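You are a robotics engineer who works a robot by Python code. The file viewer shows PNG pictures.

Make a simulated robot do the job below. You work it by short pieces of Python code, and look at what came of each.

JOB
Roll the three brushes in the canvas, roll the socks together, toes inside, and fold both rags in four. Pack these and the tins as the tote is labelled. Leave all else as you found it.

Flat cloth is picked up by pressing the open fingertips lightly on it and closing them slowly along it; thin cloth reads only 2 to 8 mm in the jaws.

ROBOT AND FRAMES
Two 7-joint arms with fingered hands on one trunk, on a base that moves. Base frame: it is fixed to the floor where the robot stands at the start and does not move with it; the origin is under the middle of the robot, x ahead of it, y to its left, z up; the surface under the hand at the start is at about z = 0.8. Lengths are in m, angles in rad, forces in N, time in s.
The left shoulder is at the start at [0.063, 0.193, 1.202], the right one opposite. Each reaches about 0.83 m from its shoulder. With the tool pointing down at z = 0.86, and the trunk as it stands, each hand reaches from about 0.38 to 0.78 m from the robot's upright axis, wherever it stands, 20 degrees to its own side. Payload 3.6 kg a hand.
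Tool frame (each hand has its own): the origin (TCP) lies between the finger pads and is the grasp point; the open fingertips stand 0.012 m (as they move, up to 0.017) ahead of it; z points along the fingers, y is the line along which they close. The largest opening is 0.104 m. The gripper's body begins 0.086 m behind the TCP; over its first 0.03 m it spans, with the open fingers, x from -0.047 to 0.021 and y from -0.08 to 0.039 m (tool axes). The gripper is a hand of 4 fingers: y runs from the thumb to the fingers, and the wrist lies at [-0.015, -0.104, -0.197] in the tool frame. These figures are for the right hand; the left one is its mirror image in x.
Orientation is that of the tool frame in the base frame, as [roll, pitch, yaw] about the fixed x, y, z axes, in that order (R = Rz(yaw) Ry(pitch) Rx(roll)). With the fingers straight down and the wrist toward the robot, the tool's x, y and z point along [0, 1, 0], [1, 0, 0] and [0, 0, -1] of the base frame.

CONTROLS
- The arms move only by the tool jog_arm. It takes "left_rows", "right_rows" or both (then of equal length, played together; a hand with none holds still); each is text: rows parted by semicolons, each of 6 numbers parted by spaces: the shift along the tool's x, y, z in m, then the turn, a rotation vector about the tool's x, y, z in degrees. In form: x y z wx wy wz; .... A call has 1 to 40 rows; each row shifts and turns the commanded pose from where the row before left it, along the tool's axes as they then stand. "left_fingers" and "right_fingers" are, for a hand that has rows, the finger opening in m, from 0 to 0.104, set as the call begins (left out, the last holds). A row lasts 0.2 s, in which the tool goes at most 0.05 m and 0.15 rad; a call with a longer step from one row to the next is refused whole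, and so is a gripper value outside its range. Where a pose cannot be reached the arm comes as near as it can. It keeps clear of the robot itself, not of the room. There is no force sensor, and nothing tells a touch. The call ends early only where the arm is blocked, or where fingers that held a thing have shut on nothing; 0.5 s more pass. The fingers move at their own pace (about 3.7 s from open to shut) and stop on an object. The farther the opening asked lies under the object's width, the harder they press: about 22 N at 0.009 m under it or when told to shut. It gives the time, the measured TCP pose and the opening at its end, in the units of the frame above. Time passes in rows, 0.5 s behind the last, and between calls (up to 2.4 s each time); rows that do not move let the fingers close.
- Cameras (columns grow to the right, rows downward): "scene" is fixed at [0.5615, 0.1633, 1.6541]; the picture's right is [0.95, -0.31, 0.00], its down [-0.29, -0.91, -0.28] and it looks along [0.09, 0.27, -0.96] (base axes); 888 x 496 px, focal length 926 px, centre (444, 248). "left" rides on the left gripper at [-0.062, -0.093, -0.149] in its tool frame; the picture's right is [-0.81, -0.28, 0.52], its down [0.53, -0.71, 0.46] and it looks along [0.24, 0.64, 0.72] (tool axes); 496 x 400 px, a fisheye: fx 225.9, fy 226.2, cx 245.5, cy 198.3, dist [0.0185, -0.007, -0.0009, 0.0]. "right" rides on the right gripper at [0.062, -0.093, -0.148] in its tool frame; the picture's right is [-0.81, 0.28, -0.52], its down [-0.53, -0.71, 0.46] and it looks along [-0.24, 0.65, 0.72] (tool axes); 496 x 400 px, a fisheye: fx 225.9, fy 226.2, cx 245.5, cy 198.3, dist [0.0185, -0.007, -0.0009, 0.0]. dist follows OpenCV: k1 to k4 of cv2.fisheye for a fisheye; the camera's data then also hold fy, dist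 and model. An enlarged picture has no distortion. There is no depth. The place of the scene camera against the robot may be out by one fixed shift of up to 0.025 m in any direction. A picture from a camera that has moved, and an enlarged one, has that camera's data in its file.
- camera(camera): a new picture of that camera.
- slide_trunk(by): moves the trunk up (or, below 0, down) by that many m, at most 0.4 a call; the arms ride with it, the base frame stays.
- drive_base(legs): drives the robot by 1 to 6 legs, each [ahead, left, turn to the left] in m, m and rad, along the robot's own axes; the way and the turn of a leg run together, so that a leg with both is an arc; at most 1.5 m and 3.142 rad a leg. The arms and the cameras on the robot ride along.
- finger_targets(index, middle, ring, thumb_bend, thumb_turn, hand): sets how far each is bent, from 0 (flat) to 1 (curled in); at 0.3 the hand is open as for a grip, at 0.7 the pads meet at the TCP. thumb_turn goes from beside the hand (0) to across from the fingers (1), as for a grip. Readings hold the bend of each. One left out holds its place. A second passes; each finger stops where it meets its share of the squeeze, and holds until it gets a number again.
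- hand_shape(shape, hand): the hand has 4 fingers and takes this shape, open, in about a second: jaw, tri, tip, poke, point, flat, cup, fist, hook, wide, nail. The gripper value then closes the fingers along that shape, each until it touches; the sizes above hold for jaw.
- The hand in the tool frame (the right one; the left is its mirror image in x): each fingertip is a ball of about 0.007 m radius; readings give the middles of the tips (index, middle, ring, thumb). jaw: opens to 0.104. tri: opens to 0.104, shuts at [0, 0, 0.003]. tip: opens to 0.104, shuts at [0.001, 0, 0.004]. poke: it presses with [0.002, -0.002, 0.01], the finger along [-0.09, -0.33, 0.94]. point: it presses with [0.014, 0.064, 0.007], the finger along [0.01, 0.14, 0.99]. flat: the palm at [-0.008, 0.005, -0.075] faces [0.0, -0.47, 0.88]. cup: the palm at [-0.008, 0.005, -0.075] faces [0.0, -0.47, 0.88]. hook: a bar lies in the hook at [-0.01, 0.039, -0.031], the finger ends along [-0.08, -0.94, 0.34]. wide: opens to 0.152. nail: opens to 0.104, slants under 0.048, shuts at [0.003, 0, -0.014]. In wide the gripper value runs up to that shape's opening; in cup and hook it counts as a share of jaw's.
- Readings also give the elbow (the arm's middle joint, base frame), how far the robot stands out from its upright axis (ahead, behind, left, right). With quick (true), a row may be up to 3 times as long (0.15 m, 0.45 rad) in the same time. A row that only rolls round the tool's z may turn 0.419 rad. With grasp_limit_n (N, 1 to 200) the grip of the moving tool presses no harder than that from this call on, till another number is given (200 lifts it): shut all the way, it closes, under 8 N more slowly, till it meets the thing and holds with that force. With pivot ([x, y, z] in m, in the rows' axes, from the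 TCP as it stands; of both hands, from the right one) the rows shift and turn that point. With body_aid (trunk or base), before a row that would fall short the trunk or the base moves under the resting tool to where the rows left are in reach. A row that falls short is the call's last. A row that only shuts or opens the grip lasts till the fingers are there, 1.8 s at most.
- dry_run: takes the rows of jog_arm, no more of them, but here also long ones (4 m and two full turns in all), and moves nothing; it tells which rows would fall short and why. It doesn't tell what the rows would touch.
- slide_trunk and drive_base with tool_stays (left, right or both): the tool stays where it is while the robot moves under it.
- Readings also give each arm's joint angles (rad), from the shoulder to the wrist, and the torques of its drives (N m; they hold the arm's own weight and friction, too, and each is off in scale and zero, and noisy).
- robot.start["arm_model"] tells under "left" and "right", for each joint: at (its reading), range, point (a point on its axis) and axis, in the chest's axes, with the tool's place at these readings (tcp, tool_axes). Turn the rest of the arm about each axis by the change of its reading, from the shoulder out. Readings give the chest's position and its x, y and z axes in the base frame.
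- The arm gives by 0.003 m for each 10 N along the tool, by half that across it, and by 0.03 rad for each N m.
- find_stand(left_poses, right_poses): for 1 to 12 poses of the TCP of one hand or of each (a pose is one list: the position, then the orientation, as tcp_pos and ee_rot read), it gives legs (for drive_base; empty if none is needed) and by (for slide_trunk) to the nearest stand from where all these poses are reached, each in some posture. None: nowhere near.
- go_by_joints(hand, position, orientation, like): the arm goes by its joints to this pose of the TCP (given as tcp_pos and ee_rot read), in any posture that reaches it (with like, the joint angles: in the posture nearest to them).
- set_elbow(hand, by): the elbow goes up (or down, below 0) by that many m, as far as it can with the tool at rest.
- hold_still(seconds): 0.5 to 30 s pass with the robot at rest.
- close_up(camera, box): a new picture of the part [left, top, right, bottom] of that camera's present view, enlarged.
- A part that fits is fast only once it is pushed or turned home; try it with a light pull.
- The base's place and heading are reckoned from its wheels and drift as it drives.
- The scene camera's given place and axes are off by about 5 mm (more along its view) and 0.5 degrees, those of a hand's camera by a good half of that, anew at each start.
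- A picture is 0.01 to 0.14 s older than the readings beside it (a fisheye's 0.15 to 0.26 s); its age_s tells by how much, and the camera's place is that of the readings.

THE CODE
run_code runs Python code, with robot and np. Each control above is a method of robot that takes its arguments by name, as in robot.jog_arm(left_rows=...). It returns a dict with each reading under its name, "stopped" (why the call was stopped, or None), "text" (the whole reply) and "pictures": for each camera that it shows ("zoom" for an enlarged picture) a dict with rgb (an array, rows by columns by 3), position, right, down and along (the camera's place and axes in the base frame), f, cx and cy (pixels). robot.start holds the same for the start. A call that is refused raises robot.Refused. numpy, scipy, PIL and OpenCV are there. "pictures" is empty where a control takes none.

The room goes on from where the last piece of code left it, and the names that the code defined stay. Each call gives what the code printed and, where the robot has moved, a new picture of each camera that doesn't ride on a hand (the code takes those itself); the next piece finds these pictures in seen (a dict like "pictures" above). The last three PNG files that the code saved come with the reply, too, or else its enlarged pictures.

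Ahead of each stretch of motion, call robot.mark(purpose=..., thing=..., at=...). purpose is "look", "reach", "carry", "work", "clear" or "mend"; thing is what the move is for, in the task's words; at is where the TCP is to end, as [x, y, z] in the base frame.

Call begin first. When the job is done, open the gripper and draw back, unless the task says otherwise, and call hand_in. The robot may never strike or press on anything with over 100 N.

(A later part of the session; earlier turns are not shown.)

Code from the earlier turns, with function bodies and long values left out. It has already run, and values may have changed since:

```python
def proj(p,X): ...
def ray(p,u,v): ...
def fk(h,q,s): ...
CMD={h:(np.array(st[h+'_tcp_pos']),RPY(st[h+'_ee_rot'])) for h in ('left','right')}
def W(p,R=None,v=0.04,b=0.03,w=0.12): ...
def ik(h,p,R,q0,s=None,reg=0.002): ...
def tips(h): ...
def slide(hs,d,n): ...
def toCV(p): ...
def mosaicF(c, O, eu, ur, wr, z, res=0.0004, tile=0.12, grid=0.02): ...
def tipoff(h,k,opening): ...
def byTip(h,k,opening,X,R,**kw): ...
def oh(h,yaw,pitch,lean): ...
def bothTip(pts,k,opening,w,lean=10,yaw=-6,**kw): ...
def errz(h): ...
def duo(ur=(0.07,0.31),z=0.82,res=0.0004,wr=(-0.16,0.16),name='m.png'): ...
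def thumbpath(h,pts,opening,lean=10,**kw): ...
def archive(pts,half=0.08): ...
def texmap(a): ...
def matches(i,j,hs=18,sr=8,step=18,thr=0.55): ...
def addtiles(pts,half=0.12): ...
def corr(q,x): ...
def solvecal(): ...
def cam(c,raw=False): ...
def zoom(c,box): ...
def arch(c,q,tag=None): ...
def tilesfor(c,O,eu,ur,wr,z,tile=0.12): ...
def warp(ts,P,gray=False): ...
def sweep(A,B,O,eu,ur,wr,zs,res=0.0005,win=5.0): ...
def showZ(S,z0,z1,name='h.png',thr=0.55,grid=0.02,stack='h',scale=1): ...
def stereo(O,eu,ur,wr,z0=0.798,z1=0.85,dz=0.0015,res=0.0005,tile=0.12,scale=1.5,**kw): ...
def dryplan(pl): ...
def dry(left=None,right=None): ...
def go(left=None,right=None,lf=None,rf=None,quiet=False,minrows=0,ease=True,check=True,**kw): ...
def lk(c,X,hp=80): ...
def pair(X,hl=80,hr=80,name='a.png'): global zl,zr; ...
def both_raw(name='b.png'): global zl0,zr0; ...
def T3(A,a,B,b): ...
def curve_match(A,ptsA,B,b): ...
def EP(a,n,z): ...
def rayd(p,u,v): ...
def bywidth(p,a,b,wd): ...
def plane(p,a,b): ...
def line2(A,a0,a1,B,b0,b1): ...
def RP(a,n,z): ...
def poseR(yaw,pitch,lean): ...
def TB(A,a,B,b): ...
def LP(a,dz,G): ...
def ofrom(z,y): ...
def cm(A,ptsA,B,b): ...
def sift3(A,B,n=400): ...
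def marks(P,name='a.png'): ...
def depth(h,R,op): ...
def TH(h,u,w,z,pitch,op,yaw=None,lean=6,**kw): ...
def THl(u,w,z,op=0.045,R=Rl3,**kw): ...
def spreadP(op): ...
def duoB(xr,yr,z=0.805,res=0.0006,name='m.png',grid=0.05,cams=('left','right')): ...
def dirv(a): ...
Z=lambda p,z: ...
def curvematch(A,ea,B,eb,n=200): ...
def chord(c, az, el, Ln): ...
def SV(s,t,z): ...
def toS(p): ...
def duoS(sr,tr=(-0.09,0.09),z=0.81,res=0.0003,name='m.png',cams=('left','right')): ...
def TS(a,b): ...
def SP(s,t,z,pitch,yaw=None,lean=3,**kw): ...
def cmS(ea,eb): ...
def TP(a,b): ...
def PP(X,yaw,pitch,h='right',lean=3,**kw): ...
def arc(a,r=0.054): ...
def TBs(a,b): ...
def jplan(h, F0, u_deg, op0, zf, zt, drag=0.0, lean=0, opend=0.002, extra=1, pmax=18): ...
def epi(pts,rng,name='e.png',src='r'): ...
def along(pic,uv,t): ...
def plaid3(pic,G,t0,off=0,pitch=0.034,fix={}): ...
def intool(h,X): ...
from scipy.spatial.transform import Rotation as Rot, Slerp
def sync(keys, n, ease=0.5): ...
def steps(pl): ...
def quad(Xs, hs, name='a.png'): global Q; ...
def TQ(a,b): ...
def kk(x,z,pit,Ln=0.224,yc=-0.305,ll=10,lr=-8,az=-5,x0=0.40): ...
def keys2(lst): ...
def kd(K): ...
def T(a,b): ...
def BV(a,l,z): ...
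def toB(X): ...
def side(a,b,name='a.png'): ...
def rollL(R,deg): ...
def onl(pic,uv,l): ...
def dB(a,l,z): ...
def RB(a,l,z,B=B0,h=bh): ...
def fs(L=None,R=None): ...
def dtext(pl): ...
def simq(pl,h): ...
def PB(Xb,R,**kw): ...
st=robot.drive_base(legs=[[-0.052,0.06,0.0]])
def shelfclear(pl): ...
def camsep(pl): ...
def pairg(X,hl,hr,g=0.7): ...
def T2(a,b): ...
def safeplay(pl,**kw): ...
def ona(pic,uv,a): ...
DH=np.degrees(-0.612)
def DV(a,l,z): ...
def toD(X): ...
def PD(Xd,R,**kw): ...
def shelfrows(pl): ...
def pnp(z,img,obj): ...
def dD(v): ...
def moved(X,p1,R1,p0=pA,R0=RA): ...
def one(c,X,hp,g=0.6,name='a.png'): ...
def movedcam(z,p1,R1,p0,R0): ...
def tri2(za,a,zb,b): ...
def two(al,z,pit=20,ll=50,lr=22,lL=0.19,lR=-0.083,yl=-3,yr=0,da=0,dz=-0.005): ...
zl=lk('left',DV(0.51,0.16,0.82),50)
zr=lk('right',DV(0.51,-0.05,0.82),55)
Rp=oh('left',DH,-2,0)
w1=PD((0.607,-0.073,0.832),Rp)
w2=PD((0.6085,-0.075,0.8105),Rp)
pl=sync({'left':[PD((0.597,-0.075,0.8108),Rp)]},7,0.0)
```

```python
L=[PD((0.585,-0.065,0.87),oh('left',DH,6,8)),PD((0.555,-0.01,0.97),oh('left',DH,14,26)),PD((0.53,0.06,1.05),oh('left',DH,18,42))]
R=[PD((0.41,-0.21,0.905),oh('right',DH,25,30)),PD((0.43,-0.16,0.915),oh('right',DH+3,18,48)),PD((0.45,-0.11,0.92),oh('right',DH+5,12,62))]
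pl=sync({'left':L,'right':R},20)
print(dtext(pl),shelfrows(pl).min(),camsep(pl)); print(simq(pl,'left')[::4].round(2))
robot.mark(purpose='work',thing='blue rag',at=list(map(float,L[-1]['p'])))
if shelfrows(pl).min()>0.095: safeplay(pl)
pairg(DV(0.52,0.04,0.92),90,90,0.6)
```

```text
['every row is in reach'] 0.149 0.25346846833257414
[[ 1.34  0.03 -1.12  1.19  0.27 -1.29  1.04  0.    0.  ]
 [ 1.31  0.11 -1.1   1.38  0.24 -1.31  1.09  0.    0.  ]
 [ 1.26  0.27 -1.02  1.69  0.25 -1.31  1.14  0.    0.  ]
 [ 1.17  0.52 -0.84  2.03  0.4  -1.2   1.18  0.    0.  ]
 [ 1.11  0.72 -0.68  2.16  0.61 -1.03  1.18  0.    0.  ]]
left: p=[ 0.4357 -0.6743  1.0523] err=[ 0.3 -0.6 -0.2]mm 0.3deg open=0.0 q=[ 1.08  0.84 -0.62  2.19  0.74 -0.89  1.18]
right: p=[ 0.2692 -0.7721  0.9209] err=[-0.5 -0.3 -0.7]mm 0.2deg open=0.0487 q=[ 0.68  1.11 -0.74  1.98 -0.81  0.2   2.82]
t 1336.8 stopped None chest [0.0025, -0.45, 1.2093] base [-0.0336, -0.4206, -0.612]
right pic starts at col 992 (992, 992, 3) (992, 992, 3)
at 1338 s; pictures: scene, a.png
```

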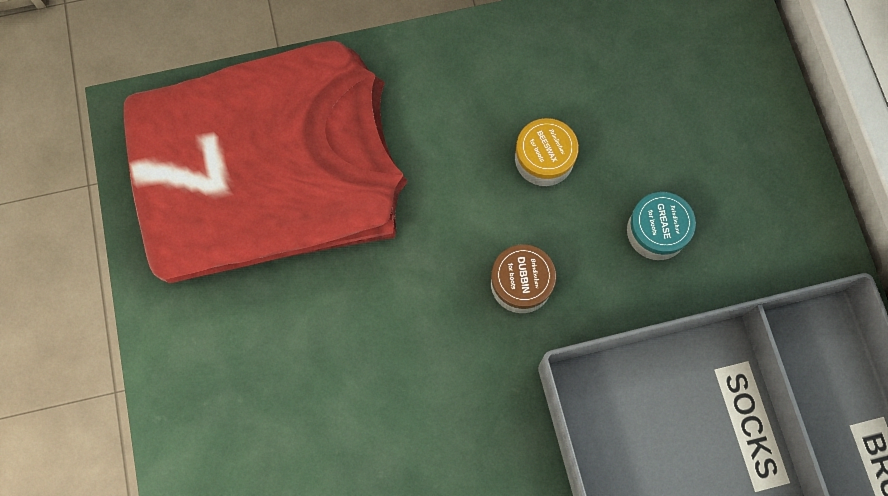

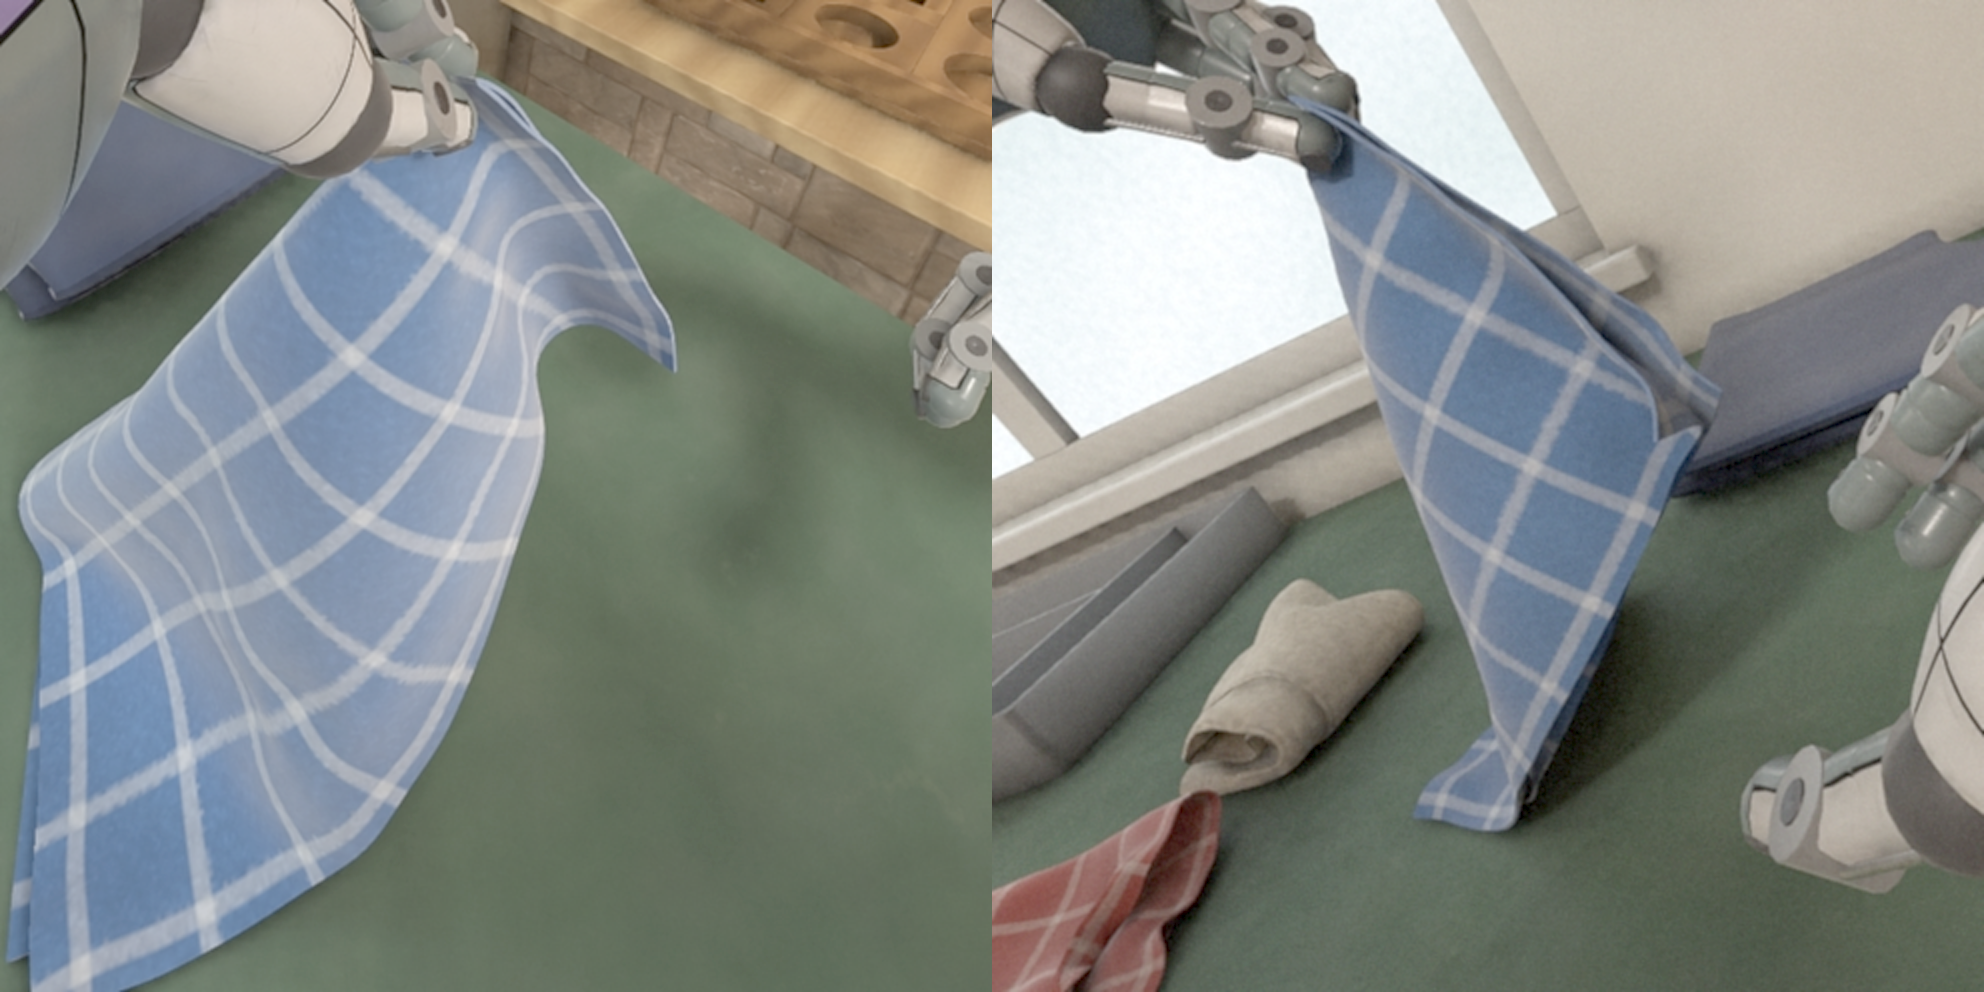

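```python
X,e=TBs((676,373),(1656,443)); print(toD(X),e)
pairg(X+np.array([0.005,0.01,0.01]),35,35,0.6)
```

```text
[ 0.509  -0.0225  0.9357] [0.0005 0.0005]
right pic starts at col 992 (992, 992, 3) (992, 992, 3)
at 1338 s; pictures: a.png
```

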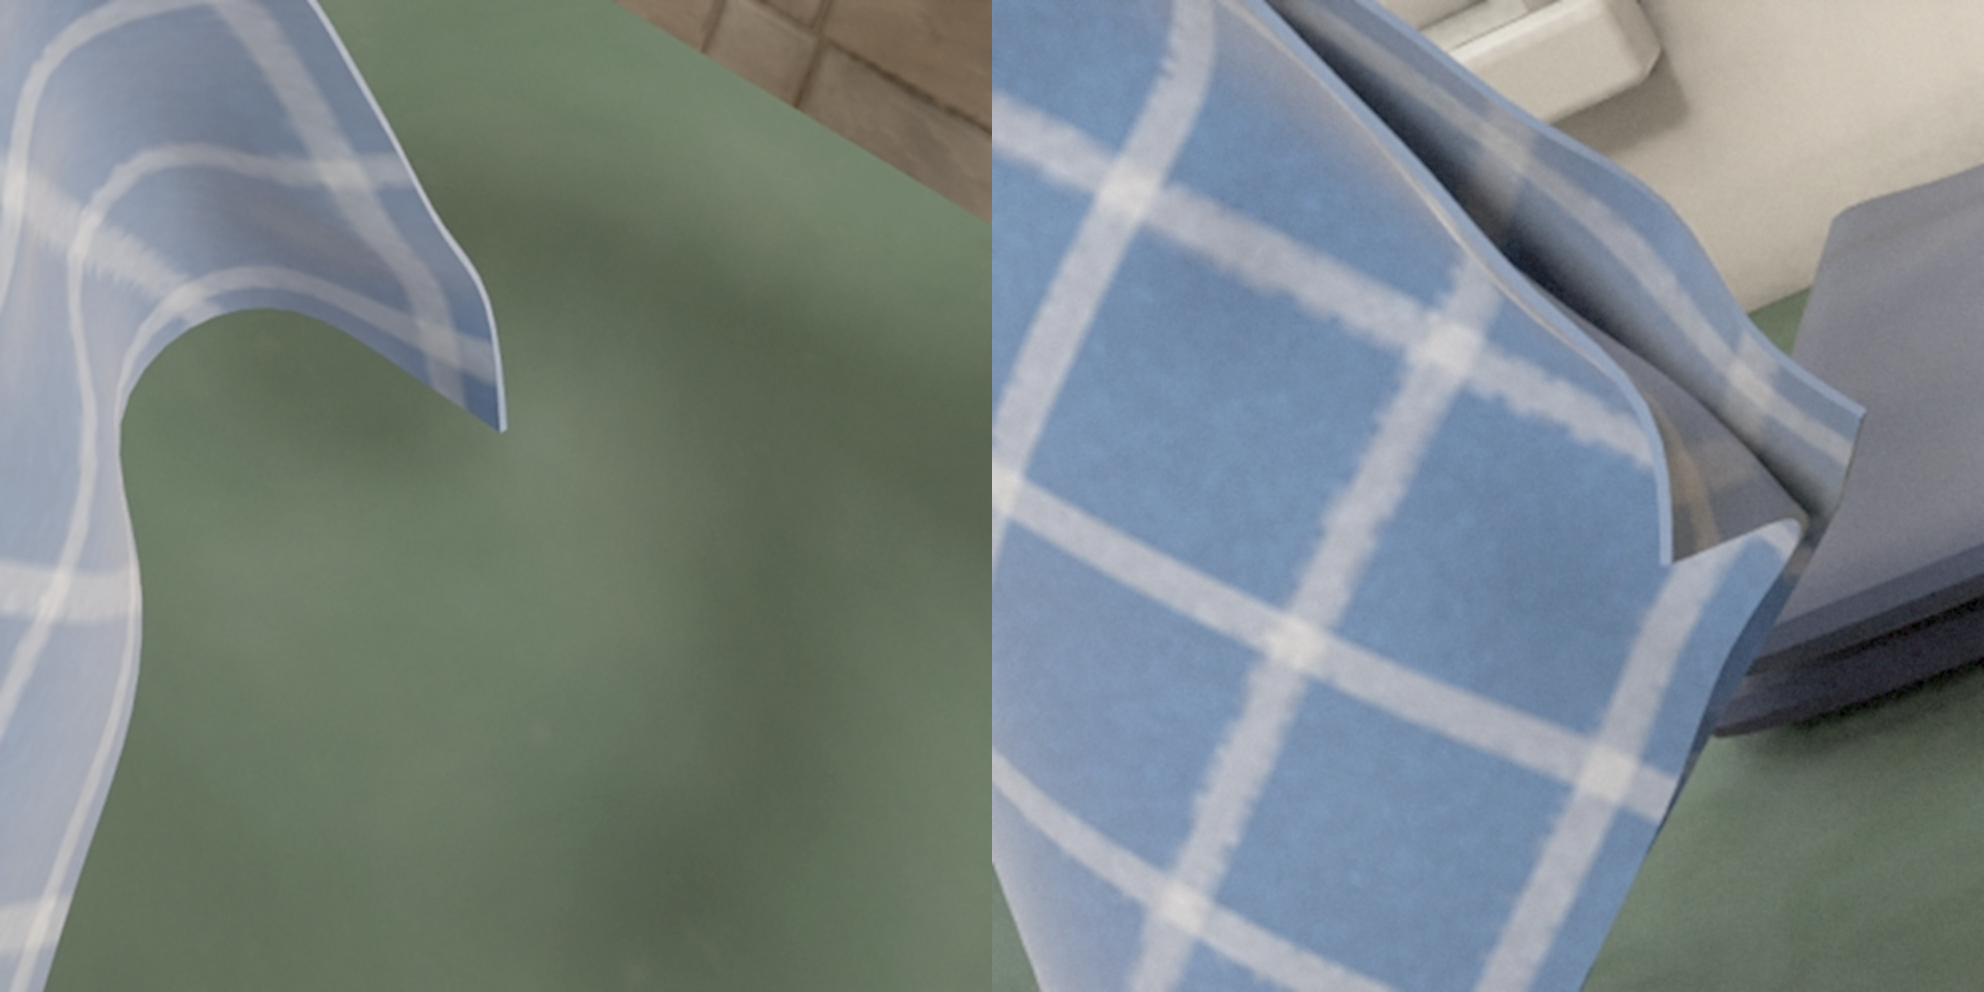

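```python
for nm,a,b in (('c1',(503,431),(1668,565)),('x1',(437,340),(1697,470)),('bend',(190,300),(1790,535)),('kink',(480,278),(1630,385))):
    X,e=TBs(a,b); print(nm,toD(X),np.round(e,4))
Mp=CMD['left'][0]+CMD['left'][1][:,2]*0.0035
print('dist c1',np.linalg.norm(TBs((503,431),(1668,565))[0]-Mp))
d=ray(zr,(1866-992)/2,412/2); d/=np.linalg.norm(d)
for t in np.arange(0.26,0.37,0.01):
    X=zr['position']+t*d; print(round(t,2),toD(X),round(np.linalg.norm(X-Mp),3),np.round(np.ravel(proj(zl,X))[:2]*2))
```

```text
c1 [ 0.5096 -0.0229  0.9368] [0. 0.]
x1 [ 0.5201 -0.0202  0.9403] [0.0006 0.0006]
bend [ 0.5431 -0.0029  0.9208] [0.0005 0.0005]
kink [ 0.5179 -0.0216  0.9521] [0.0005 0.0005]
dist c1 0.14180322348585062
0.26 [ 0.5134 -0.0514  0.9467] 0.153 [709. 284.]
0.27 [ 0.5201 -0.0447  0.9436] 0.15 [619. 266.]
0.28 [ 0.5268 -0.0379  0.9405] 0.147 [532. 248.]
0.29 [ 0.5335 -0.0311  0.9374] 0.145 [449. 231.]
0.3 [ 0.5401 -0.0244  0.9343] 0.144 [368. 214.]
0.31 [ 0.5468 -0.0176  0.9312] 0.143 [290. 198.]
0.32 [ 0.5535 -0.0108  0.9281] 0.143 [215. 183.]
0.33 [ 0.5602 -0.0041  0.9251] 0.144 [143. 168.]
0.34 [0.5669 0.0027 0.922 ] 0.145 [ 73. 154.]
0.35 [0.5736 0.0095 0.9189] 0.147 [  6. 140.]
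0.36 [0.5802 0.0162 0.9158] 0.15 [-60. 126.]
at 1338 s; pictures: none, as the robot has not moved
```

```python
Xp=DV(0.5335,-0.0135,0.9465)
for yaw,pit,lean in ((-20,5,75),(-15,5,70),(-15,0,65)):
    Rg=oh('right',DH+yaw,pit,lean); tcp=Xp-0.0035*Rg[:,2]
    pl=sync({'right':[W(tcp-0.05*Rg[:,2],Rg),W(tcp,Rg),PD((0.53,-0.06,1.05),oh('right',DH-5,15,25))]},21)
    print(dtext(pl),shelfrows(pl).min()); print(simq(pl,'right')[[6,13,17,20]].round(2))
```

```text
['every row is in reach'] 0.151
[[ 1.03  1.01 -1.16  2.07 -0.58 -0.41  2.89  0.    0.  ]
 [ 1.2   0.84 -1.31  2.02 -0.4  -0.6   2.68  0.    0.  ]
 [ 1.76  0.89 -1.57  2.2   0.31 -0.93  2.05  0.    0.  ]
 [ 2.    0.88 -1.59  2.23  0.62 -1.1   1.77  0.    0.  ]]
['every row is in reach'] 0.152
[[ 1.3   1.05 -1.39  2.06 -0.49 -0.37  2.88  0.    0.  ]
 [ 1.43  0.88 -1.53  2.02 -0.32 -0.57  2.71  0.    0.  ]
 [ 1.96  0.88 -1.78  2.19  0.32 -0.88  2.15  0.    0.  ]
 [ 2.2   0.87 -1.82  2.23  0.62 -1.03  1.9   0.    0.  ]]
['every row is in reach'] 0.153
[[ 1.61  1.06 -1.68  2.1  -0.25 -0.44  2.82  0.    0.  ]
 [ 1.67  0.86 -1.75  2.04 -0.14 -0.63  2.73  0.    0.  ]
 [ 2.13  0.83 -1.96  2.19  0.35 -0.86  2.26  0.    0.  ]
 [ 2.37  0.83 -2.01  2.23  0.6  -0.95  2.02  0.    0.  ]]
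at 1338 s; pictures: scene
```

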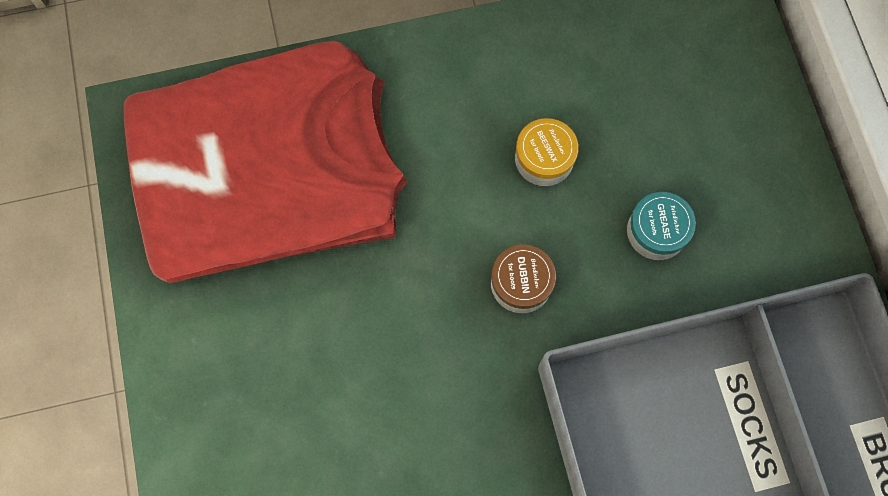

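```python
zrA=zr; zlA=zl
Rg=oh('right',DH-20,5,72); tcp=Xp-0.0035*Rg[:,2]
pl=sync({'right':[W(tcp-0.055*Rg[:,2],Rg),W(tcp,Rg)]},12)
robot.mark(purpose='reach',thing='blue rag',at=list(map(float,tcp)))
safeplay(pl,rf=0.066)
pairg(Xp,42,62,0.6)
```

```text
left: p=[ 0.4357 -0.6745  1.0519] err=[ 0.3 -0.8 -0.6]mm 0.2deg open=0.0 q=[ 1.08  0.84 -0.62  2.19  0.73 -0.89  1.18]
right: p=[ 0.3925 -0.7408  0.9468] err=[-0.  -0.7 -0.8]mm 0.4deg open=0.0664 q=[ 1.    0.78 -1.09  2.   -0.35 -0.54  2.56]
t 1340.3 stopped None chest [0.0025, -0.4499, 1.2097] base [-0.0336, -0.4207, -0.612]
right pic starts at col 992 (992, 992, 3) (992, 992, 3)
at 1340 s; pictures: scene, a.png
```

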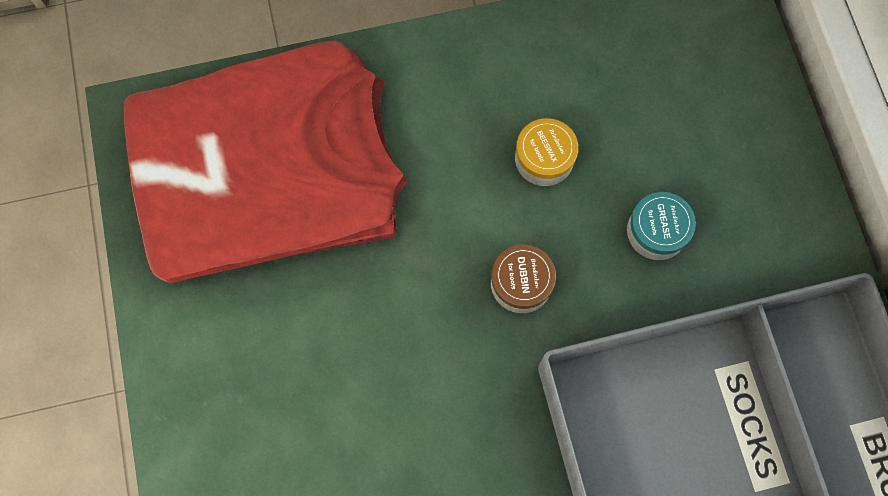

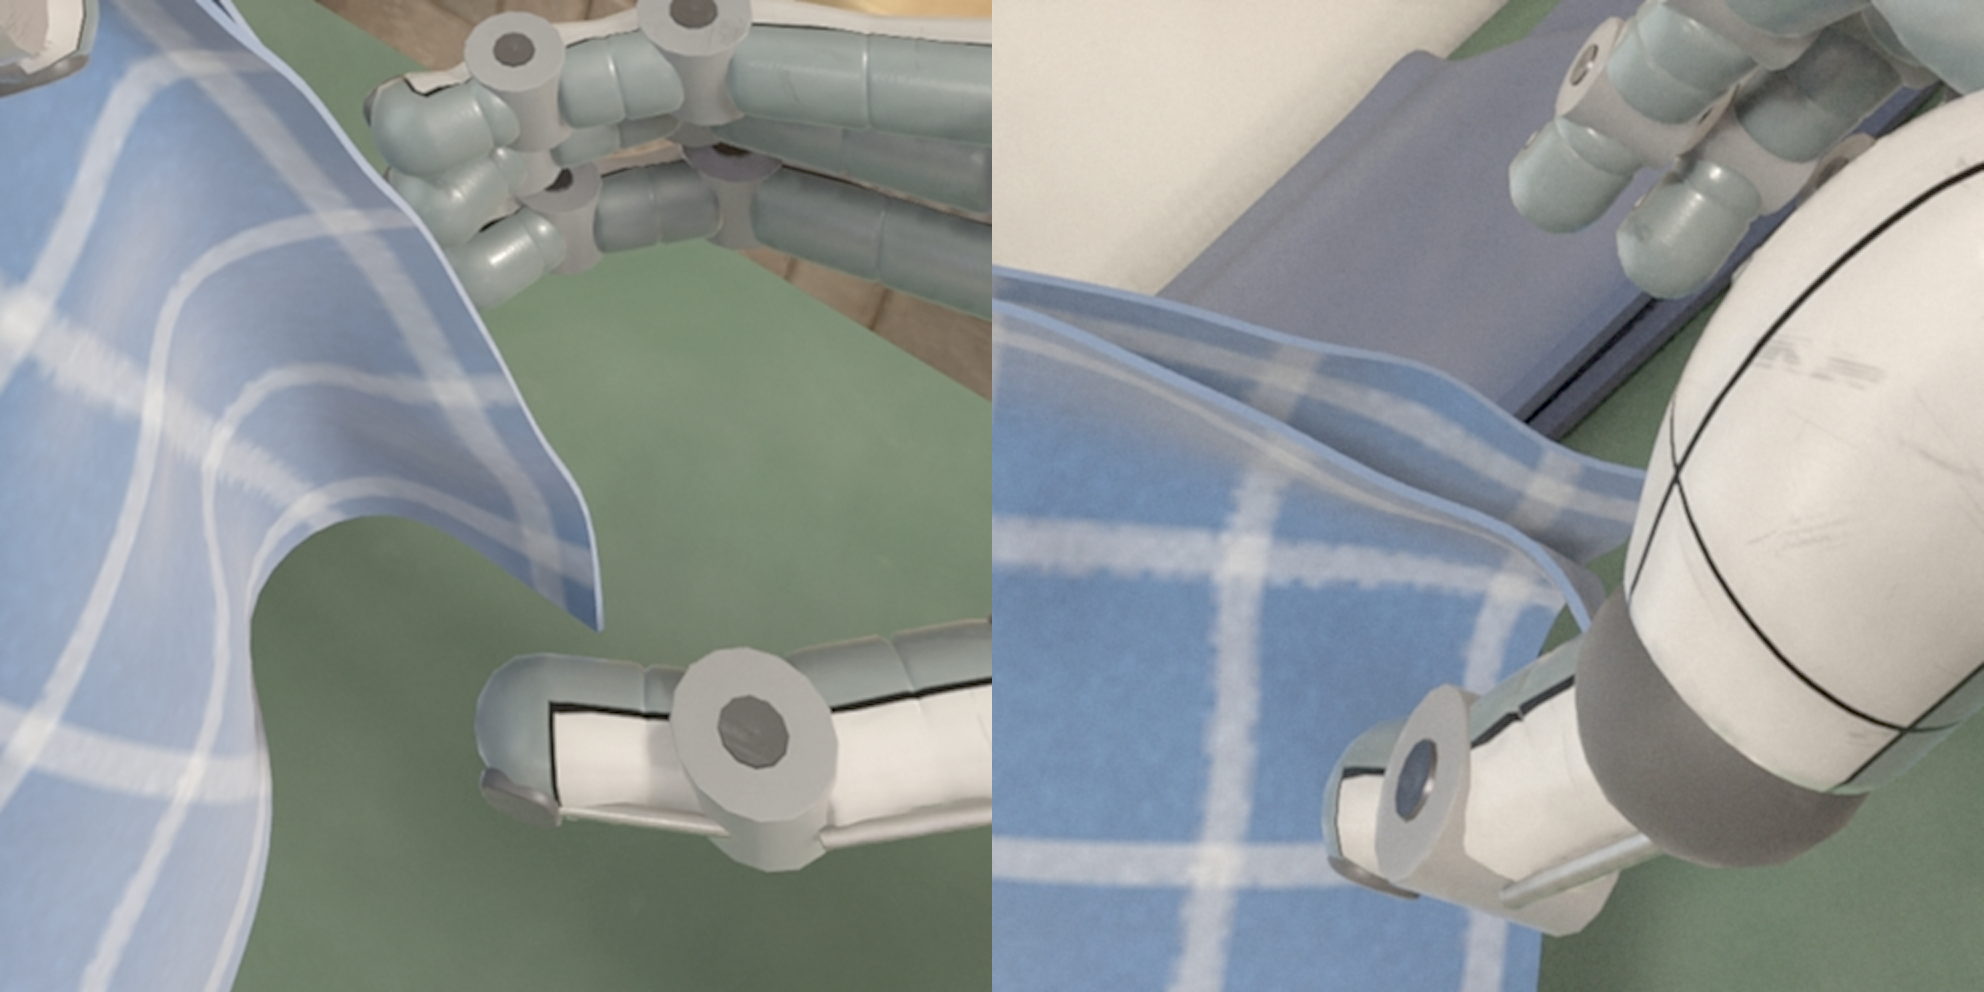

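```python
for nm,a,b in (('c2x',(1752,378),(1552,492)),('c2x2',(1518,150),(1285,378)),('c2edge',(1765,335),(1570,455))):
    X,e=tri2(zrA,((a[0]-992)/2,a[1]/2),zr,((b[0]-992)/2,b[1]/2)); print(nm,toD(X),round(e,4),np.round(intool('right',X),4))
for X in (DV(0.5096,-0.0229,0.9368),DV(0.5201,-0.0202,0.9403),DV(0.5431,-0.0029,0.9208),DV(0.5179,-0.0216,0.9521)): print(np.round(intool('right',X),4))
```

```text
c2x [ 0.5327 -0.0181  0.9419] 0.0036 [-0.0058  0.0004  0.0006]
c2x2 [0.538  0.0009 0.969 ] 0.0031 [0.026  0.0012 0.0109]
c2edge [ 0.5315 -0.0238  0.9465] 0.0039 [-0.0034  0.0017 -0.0063]
[-0.0129 -0.02   -0.0102]
[-0.0084 -0.0108 -0.0052]
[-0.0207  0.0031  0.0242]
[ 0.0023 -0.0114 -0.0109]
at 1340 s; pictures: none, as the robot has not moved
```

```python
pr,Rr=CMD['right']
w=W(pr+Rr@np.array([-0.001,-0.002,0.009]),Rr)
pl=sync({'right':[w]},3); pl['right']+=[pl['right'][-1]]*11
safeplay(pl,rf=0.0,grasp_limit_n=15)
pairg(Xp,42,62,0.6)
```

```text
left: p=[ 0.4356 -0.6745  1.0519] err=[ 0.2 -0.8 -0.6]mm 0.2deg open=0.0 q=[ 1.08  0.84 -0.62  2.19  0.73 -0.89  1.18]
right: p=[ 0.3979 -0.7344  0.9431] err=[-0.4 -0.4 -0.6]mm 0.4deg open=0.0 q=[ 1.    0.75 -1.09  1.99 -0.35 -0.55  2.55]
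t 1343.5 stopped None chest [0.0024, -0.4499, 1.2097] base [-0.0336, -0.4207, -0.612]
right pic starts at col 992 (992, 992, 3) (992, 992, 3)
at 1343 s; pictures: scene, a.png
```

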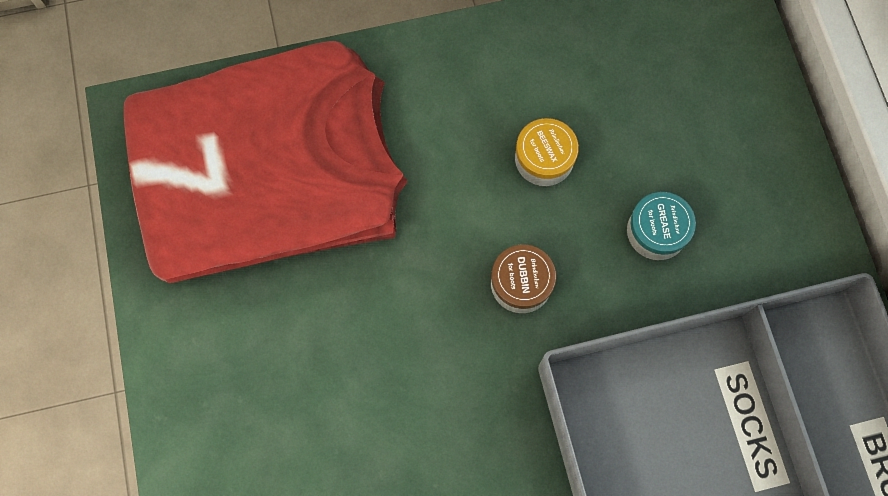

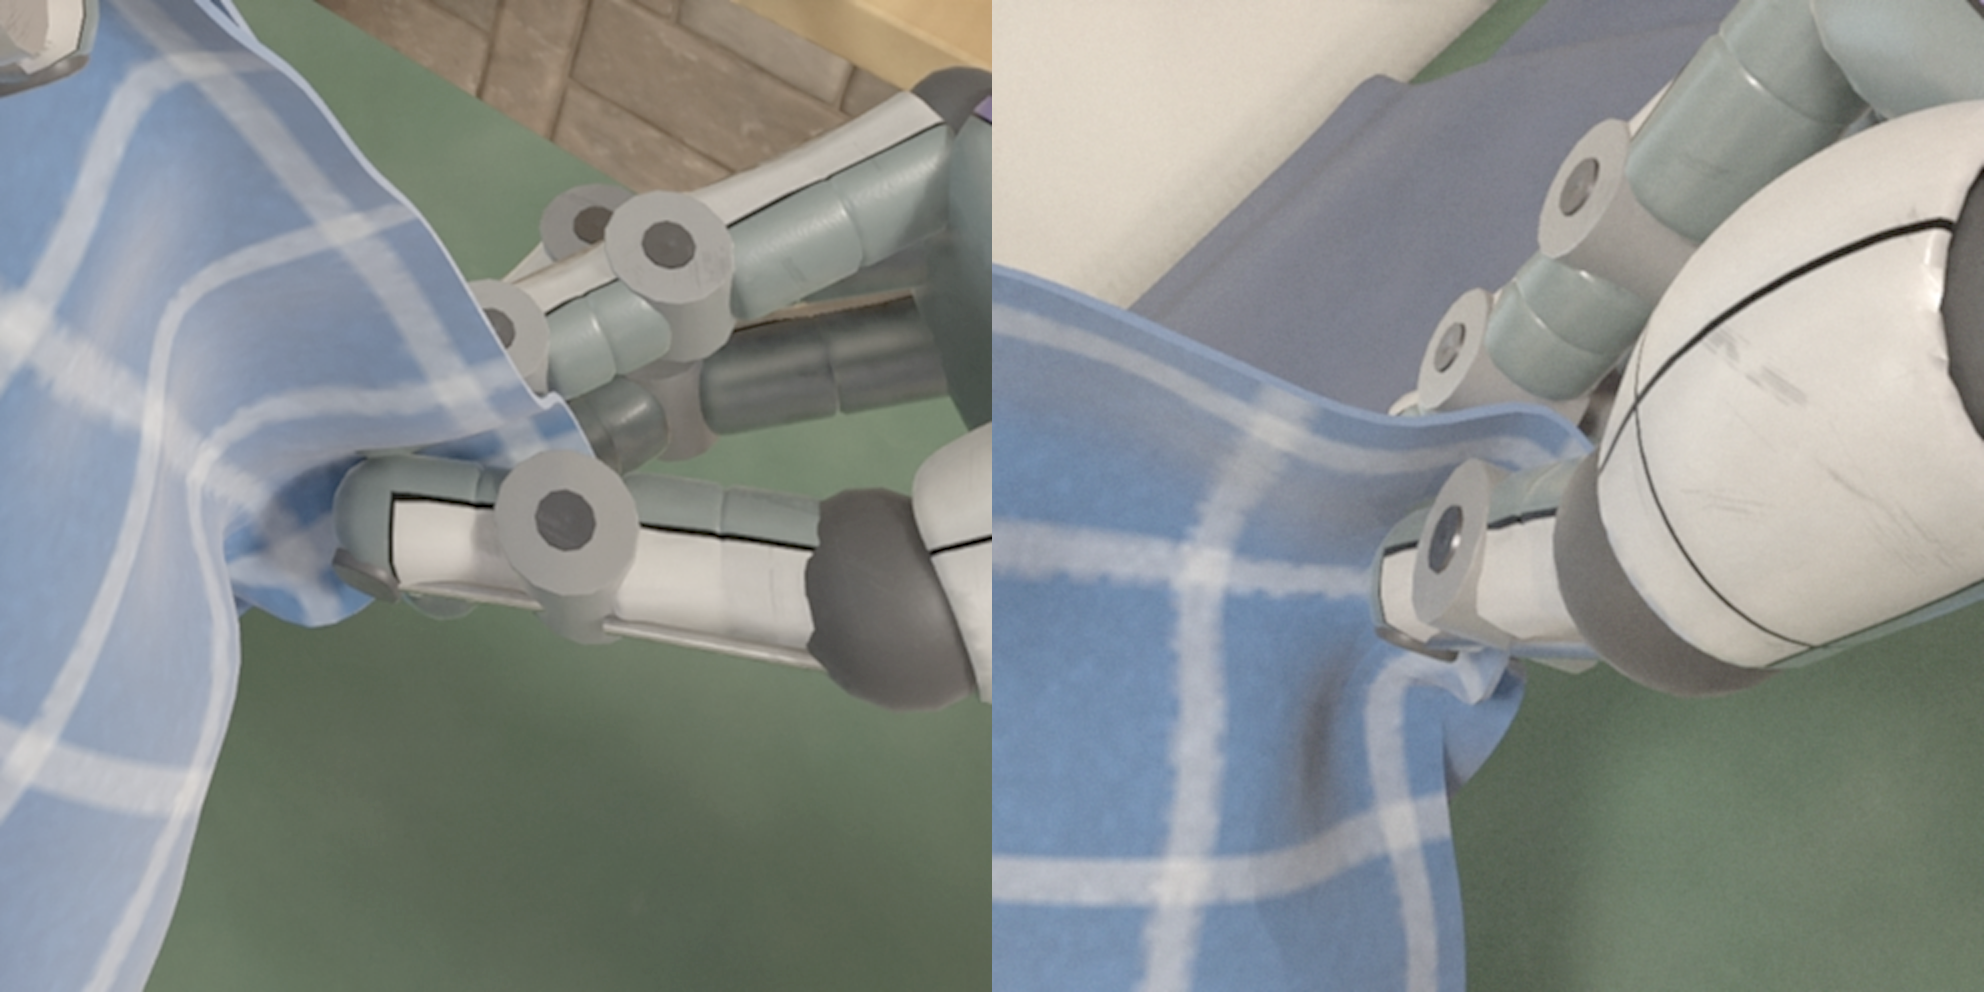

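```python
L=[PD((0.53,0.085,1.10),oh('left',DH,19,48)),PD((0.53,0.105,1.165),oh('left',DH-3,20,55))]
R=[PD((0.53,-0.015,1.035),oh('right',DH-12,12,48)),PD((0.53,-0.012,1.155),oh('right',DH-3,20,25))]
pl=sync({'left':L,'right':R},16)
print(dtext(pl),shelfrows(pl).min(),camsep(pl)); steps(pl); print(simq(pl,'left')[-1].round(2),simq(pl,'right')[-1].round(2))
robot.mark(purpose='carry',thing='blue rag',at=list(map(float,R[-1]['p'])))
safeplay(pl)
pairg(DV(0.53,0.045,1.03),95,95,0.6)
```

```text
['every row is in reach'] 0.173 0.21448866531902083
left max step 0.01 max rot 0.024
right max step 0.0177 max rot 0.07
dist [0.129 0.129 0.128 0.127 0.126 0.125 0.124 0.123 0.123 0.122 0.121 0.121 0.121 0.121 0.121 0.122]
[ 1.2   1.01 -0.47  2.08  1.37 -0.73  0.92  0.    0.  ] [ 2.05  0.71 -1.31  2.19  0.78 -1.32  1.64  0.    0.  ]
left: p=[ 0.4617 -0.637   1.1666] err=[-0.1 -0.4 -0.3]mm 0.2deg open=0.0 q=[ 1.2   1.01 -0.47  2.08  1.36 -0.74  0.92]
right: p=[ 0.391  -0.7367  1.1579] err=[-0.5 -1.2 -0.1]mm 0.4deg open=0.0 q=[ 2.08  0.72 -1.34  2.19  0.79 -1.31  1.66]
t 1347.2 stopped None chest [0.0024, -0.45, 1.2094] base [-0.0336, -0.4207, -0.612]
right pic starts at col 992 (992, 992, 3) (992, 992, 3)
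at 1348 s; pictures: scene, a.png
```

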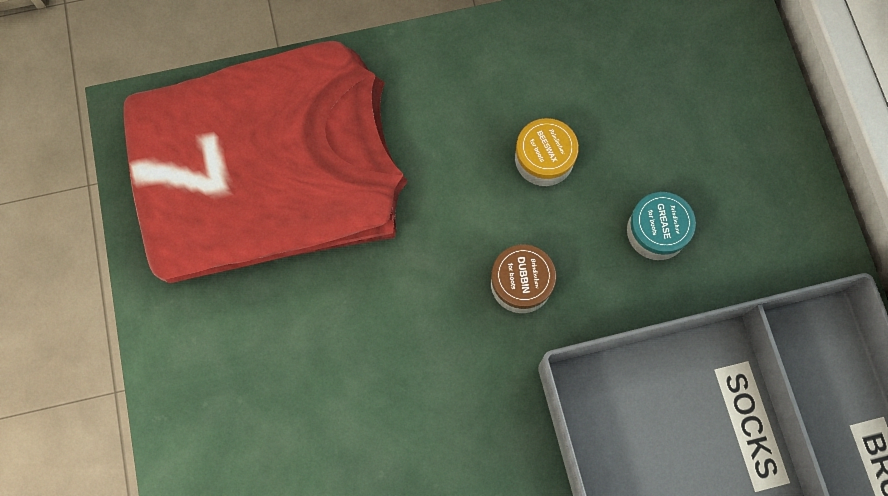

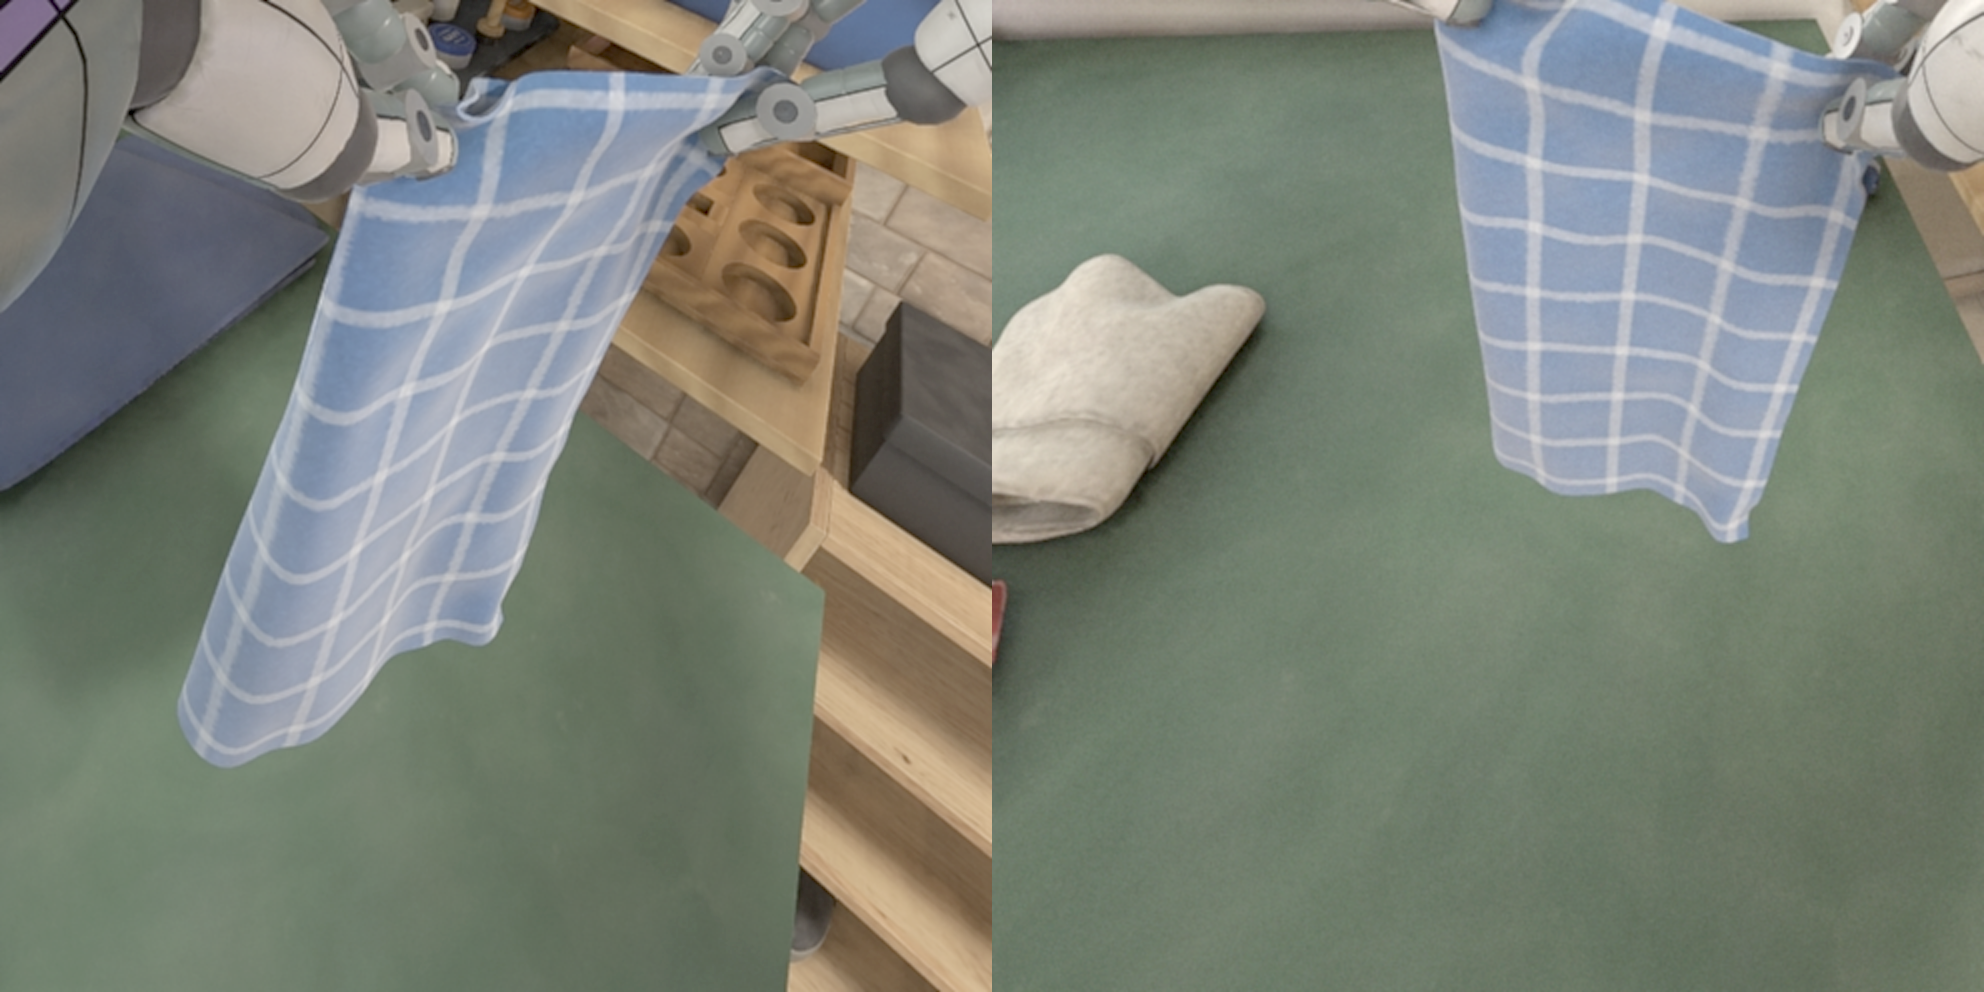

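```python
for nm,a,b in (('s5',(207,750),(1497,458)),('s6',(298,735),(1537,478)),('s7',(383,655),(1612,482)),('s8',(430,632),(1683,492)),('s9',(487,630),(1730,530))):
    X,e=TBs(a,b); print(nm,toD(X),np.round(e,4))
TH=-4.6
def poses(x,z,pit,ll=55,lr=25,y=-0.035):
    c=np.array([x,y-(x-0.76)*0.08,z]); u=np.array([0.08,0.997,0])
    RL_=oh('left',TH-3,pit,ll); RR_=oh('right',TH-3,pit,lr)
    return (c+0.06*u-0.0035*RL_[:,2],RL_),(c-0.057*u-0.0035*RR_[:,2],RR_)
P=[poses(0.69,1.09,20),poses(0.80,0.98,22),poses(0.885,0.90,26),poses(0.73,0.865,28)]
print(fs(L=[p[0] for p in P],R=[p[1] for p in P]))
P=[poses(0.69,1.09,20),poses(0.80,0.98,22),poses(0.86,0.91,30),poses(0.73,0.865,28)]
print(fs(L=[p[0] for p in P],R=[p[1] for p in P]))
print(st['text'][-900:])
```

```text
s5 [0.5227 0.1129 0.8758] [0.0021 0.0021]
s6 [0.5114 0.0847 0.8947] [0.0001 0.0001]
s7 [0.5167 0.0487 0.9055] [0.0018 0.0018]
s8 [0.5259 0.0166 0.8857] [0.0005 0.0005]
s9 [ 0.519  -0.0114  0.8811] [0.0001 0.0001]
legs: [[0.0, 0.45, 0.0], [0.0, 0.0, 0.524]]
by: -0.1
{'stopped': None, 'text': 'legs: [[0.0, 0.45, 0.0], [0.0, 0.0, 0.524]]\nby: -0.1', 'legs': [[0.0, 0.45, 0.0], [0.0, 0.0, 0.524]], 'by': -0.1, 'pictures': {}}
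legs: [[0.0, 0.375, 0.0], [0.0, 0.0, 0.262]]
by: -0.2
{'stopped': None, 'text': 'legs: [[0.0, 0.375, 0.0], [0.0, 0.0, 0.262]]\nby: -0.2', 'legs': [[0.0, 0.375, 0.0], [0.0, 0.0, 0.262]], 'by': -0.2, 'pictures': {}}
.08, 0.85, 0.13]
left_elbow: [0.392, -0.175, 1.091]
right_tcp_pos: [0.391, -0.7367, 1.1579]
right_ee_rot: [2.763, -0.412, 1.059]
right_opening: 0.0
right_shape: jaw
right_bend: [0.69, 0.71, 0.72, 0.7, 1.0]
right_fingertips: [[0.0092, 0.0043, 0.0057], [-0.011, 0.0008, 0.0041], [-0.0276, -0.0003, 0.0008], [0.0005, -0.0066, 0.0041]]
right_joint angles: [2.077, 0.719, -1.342, 2.187, 0.789, -1.307, 1.663]
right_joint torques: [15.25, -0.07, 7.11, -1.73, -0.6, 0.94, 0.12]
right_elbow: [0.006, -0.914, 1.224]
left joints allow a turn about the tool's z of: [3.316, -2.443]
right joints allow a turn about the tool's z of: [1.571, -0.873]
trunk travel left (down, up): [-0.432, 0.104]
robot x, y, heading: [-0.0336, -0.4207, -0.612]
stands out: [0.57, 0.26, 0.53, 0.44]
chest position: [0.0024, -0.45, 1.2094]
chest axes: [[0.7379, -0.5228, -0.4269], [0.5781, 0.8159, 0.0001], [0.3483, -0.2469, 0.9043]]
at 1348 s; pictures: scene
```

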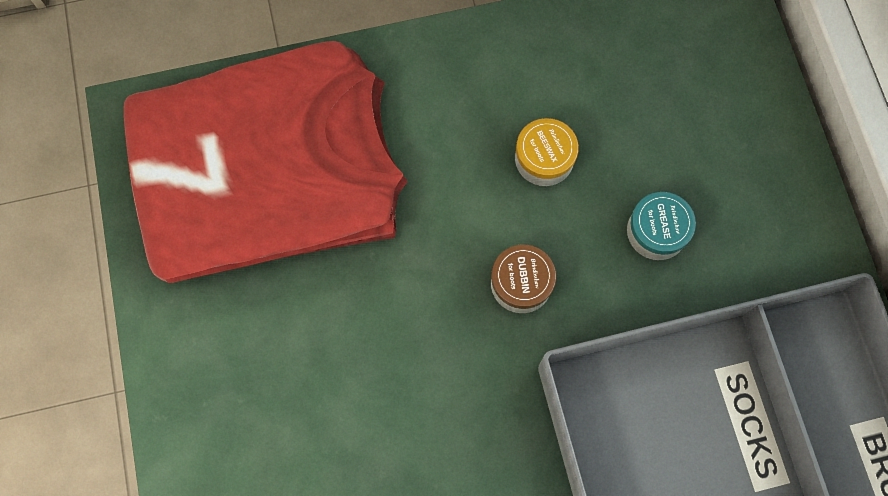

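```python
def fakest(bx,by,bh,dz=0):
    b0=np.array(st['robot x, y, heading']); M=Rot.from_euler('z',np.radians(bh)-b0[2]).as_matrix()
    s=dict(st); c=np.array(st['chest position'])-np.array([b0[0],b0[1],0])
    s['chest position']=(M@c+np.array([bx,by,dz])).tolist(); s['chest axes']=(np.array(st['chest axes'])@M.T).tolist()
    return s
def simposes(s,h,Ps,q=None,n=4):
    q=np.array(st[h+'_joint angles']) if q is None else np.array(q)
    p0,R0,_,_=fk(h,q,s); out=[]
    for p,R in Ps:
        sl=Slerp([0,1],Rot.from_matrix([R0,R]))
        for t in np.arange(1,n+1)/n:
            q,e1,e2=ik(h,p0+(p-p0)*t,sl(t).as_matrix(),q,s)
        p0,R0=p,R; out.append(np.r_[q,e1*1000,e2])
    return np.array(out)
P=[poses(0.69,1.09,20),poses(0.80,0.98,22),poses(0.885,0.90,26),poses(0.73,0.865,28)]
for b in ((0.115,0.0,-4.6,0),(0.11,-0.03,-4.6,0),(0.115,0.0,-4.6,-0.05)):
    s=fakest(*b); print(b)
    print(simposes(s,'left',[p[0] for p in P]).round(2)); print(simposes(s,'right',[p[1] for p in P]).round(2))
```

```text
(0.115, 0.0, -4.6, 0)
[[ 1.15  0.85 -0.58  1.91  1.27 -0.63  0.78  0.    0.  ]
 [ 1.2   0.48 -0.55  1.22  1.66 -0.61 -0.07  0.02  0.  ]
 [ 1.51  0.12 -0.27  0.19  1.97 -0.76 -1.03 16.6   0.07]
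 [ 0.82  0.4  -0.35  1.28  1.88 -0.58 -0.62  0.01  0.  ]]
[[ 1.93  0.78 -1.42  2.08  0.64 -1.09  1.6   0.    0.  ]
 [ 1.75  0.59 -1.49  1.55  0.43 -0.71  1.55  0.    0.  ]
 [ 1.64  0.3  -1.49  0.88  0.3  -0.29  1.53  0.01  0.  ]
 [ 1.26  0.63 -1.3   1.69 -0.19 -0.71  1.74  0.    0.  ]]
(0.11, -0.03, -4.6, 0)
[[ 1.13  0.9  -0.54  1.87  1.42 -0.62  0.64  0.    0.  ]
 [ 1.2   0.5  -0.5   1.17  1.73 -0.68 -0.16  0.01  0.  ]
 [ 1.51  0.17 -0.27  0.19  1.97 -0.79 -1.02 19.61  0.09]
 [ 0.83  0.43 -0.31  1.23  1.93 -0.64 -0.67  0.01  0.  ]]
[[ 1.94  0.69 -1.43  2.04  0.61 -1.14  1.64  0.    0.  ]
 [ 1.76  0.51 -1.51  1.51  0.4  -0.74  1.59  0.01  0.  ]
 [ 1.65  0.21 -1.51  0.8   0.27 -0.31  1.57  0.02  0.  ]
 [ 1.31  0.55 -1.36  1.65 -0.21 -0.76  1.78  0.    0.  ]]
(0.115, 0.0, -4.6, -0.05)
[[ 1.27  0.84 -0.57  1.92  1.28 -0.73  0.86  0.    0.  ]
 [ 1.27  0.54 -0.58  1.31  1.58 -0.63  0.12  0.01  0.  ]
 [ 1.58  0.14 -0.3   0.2   1.92 -0.81 -0.93  6.42  0.03]
 [ 0.86  0.5  -0.42  1.44  1.76 -0.51 -0.35  0.01  0.  ]]
[[ 2.03  0.77 -1.36  2.05  0.78 -1.14  1.54  0.    0.  ]
 [ 1.83  0.61 -1.46  1.59  0.56 -0.77  1.47  0.    0.  ]
 [ 1.72  0.36 -1.49  1.01  0.45 -0.39  1.41  0.01  0.  ]
 [ 1.38  0.67 -1.33  1.8  -0.05 -0.8   1.69  0.    0.  ]]
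at 1348 s; pictures: none, as the robot has not moved
```

```python
P=[poses(0.69,1.09,20),poses(0.80,0.98,22,52),poses(0.88,0.90,28,48),poses(0.73,0.865,28,50)]
for b in ((0.113,0.03,-12,0),(0.113,0.06,-12,0),(0.11,0.06,-16,0)):
    s=fakest(*b); print(b)
    print(simposes(s,'left',[p[0] for p in P]).round(2)[2:]); print(simposes(s,'right',[p[1] for p in P]).round(2)[2:])
```

```text
(0.113, 0.03, -12, 0)
[[ 1.32  0.27 -0.31  0.57  1.87 -0.63 -0.83  0.05  0.  ]
 [ 0.73  0.56 -0.41  1.47  1.72 -0.33 -0.37  0.01  0.  ]]
[[ 1.66  0.11 -1.55  0.64  0.46 -0.13  1.36  0.03  0.  ]
 [ 1.25  0.5  -1.23  1.57 -0.09 -0.59  1.53  0.01  0.  ]]
(0.113, 0.06, -12, 0)
[[ 1.34  0.22 -0.33  0.55  1.86 -0.58 -0.83  0.06  0.  ]
 [ 0.78  0.54 -0.51  1.47  1.6  -0.26 -0.24  0.01  0.  ]]
[[ 1.69  0.15 -1.64  0.63  0.6  -0.06  1.3   0.04  0.  ]
 [ 1.22  0.56 -1.18  1.57 -0.03 -0.52  1.46  0.01  0.  ]]
(0.11, 0.06, -16, 0)
[[ 1.26  0.32 -0.32  0.68  1.84 -0.55 -0.74  0.04  0.  ]
 [ 0.72  0.61 -0.46  1.51  1.64 -0.22 -0.23  0.01  0.  ]]
[[ 1.74 -0.13 -2.18  0.22  0.62  0.17  1.8   2.06  0.01]
 [ 1.45  0.5  -1.49  1.49 -0.13 -0.5   1.78  0.01  0.  ]]
at 1348 s; pictures: none, as the robot has not moved
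```

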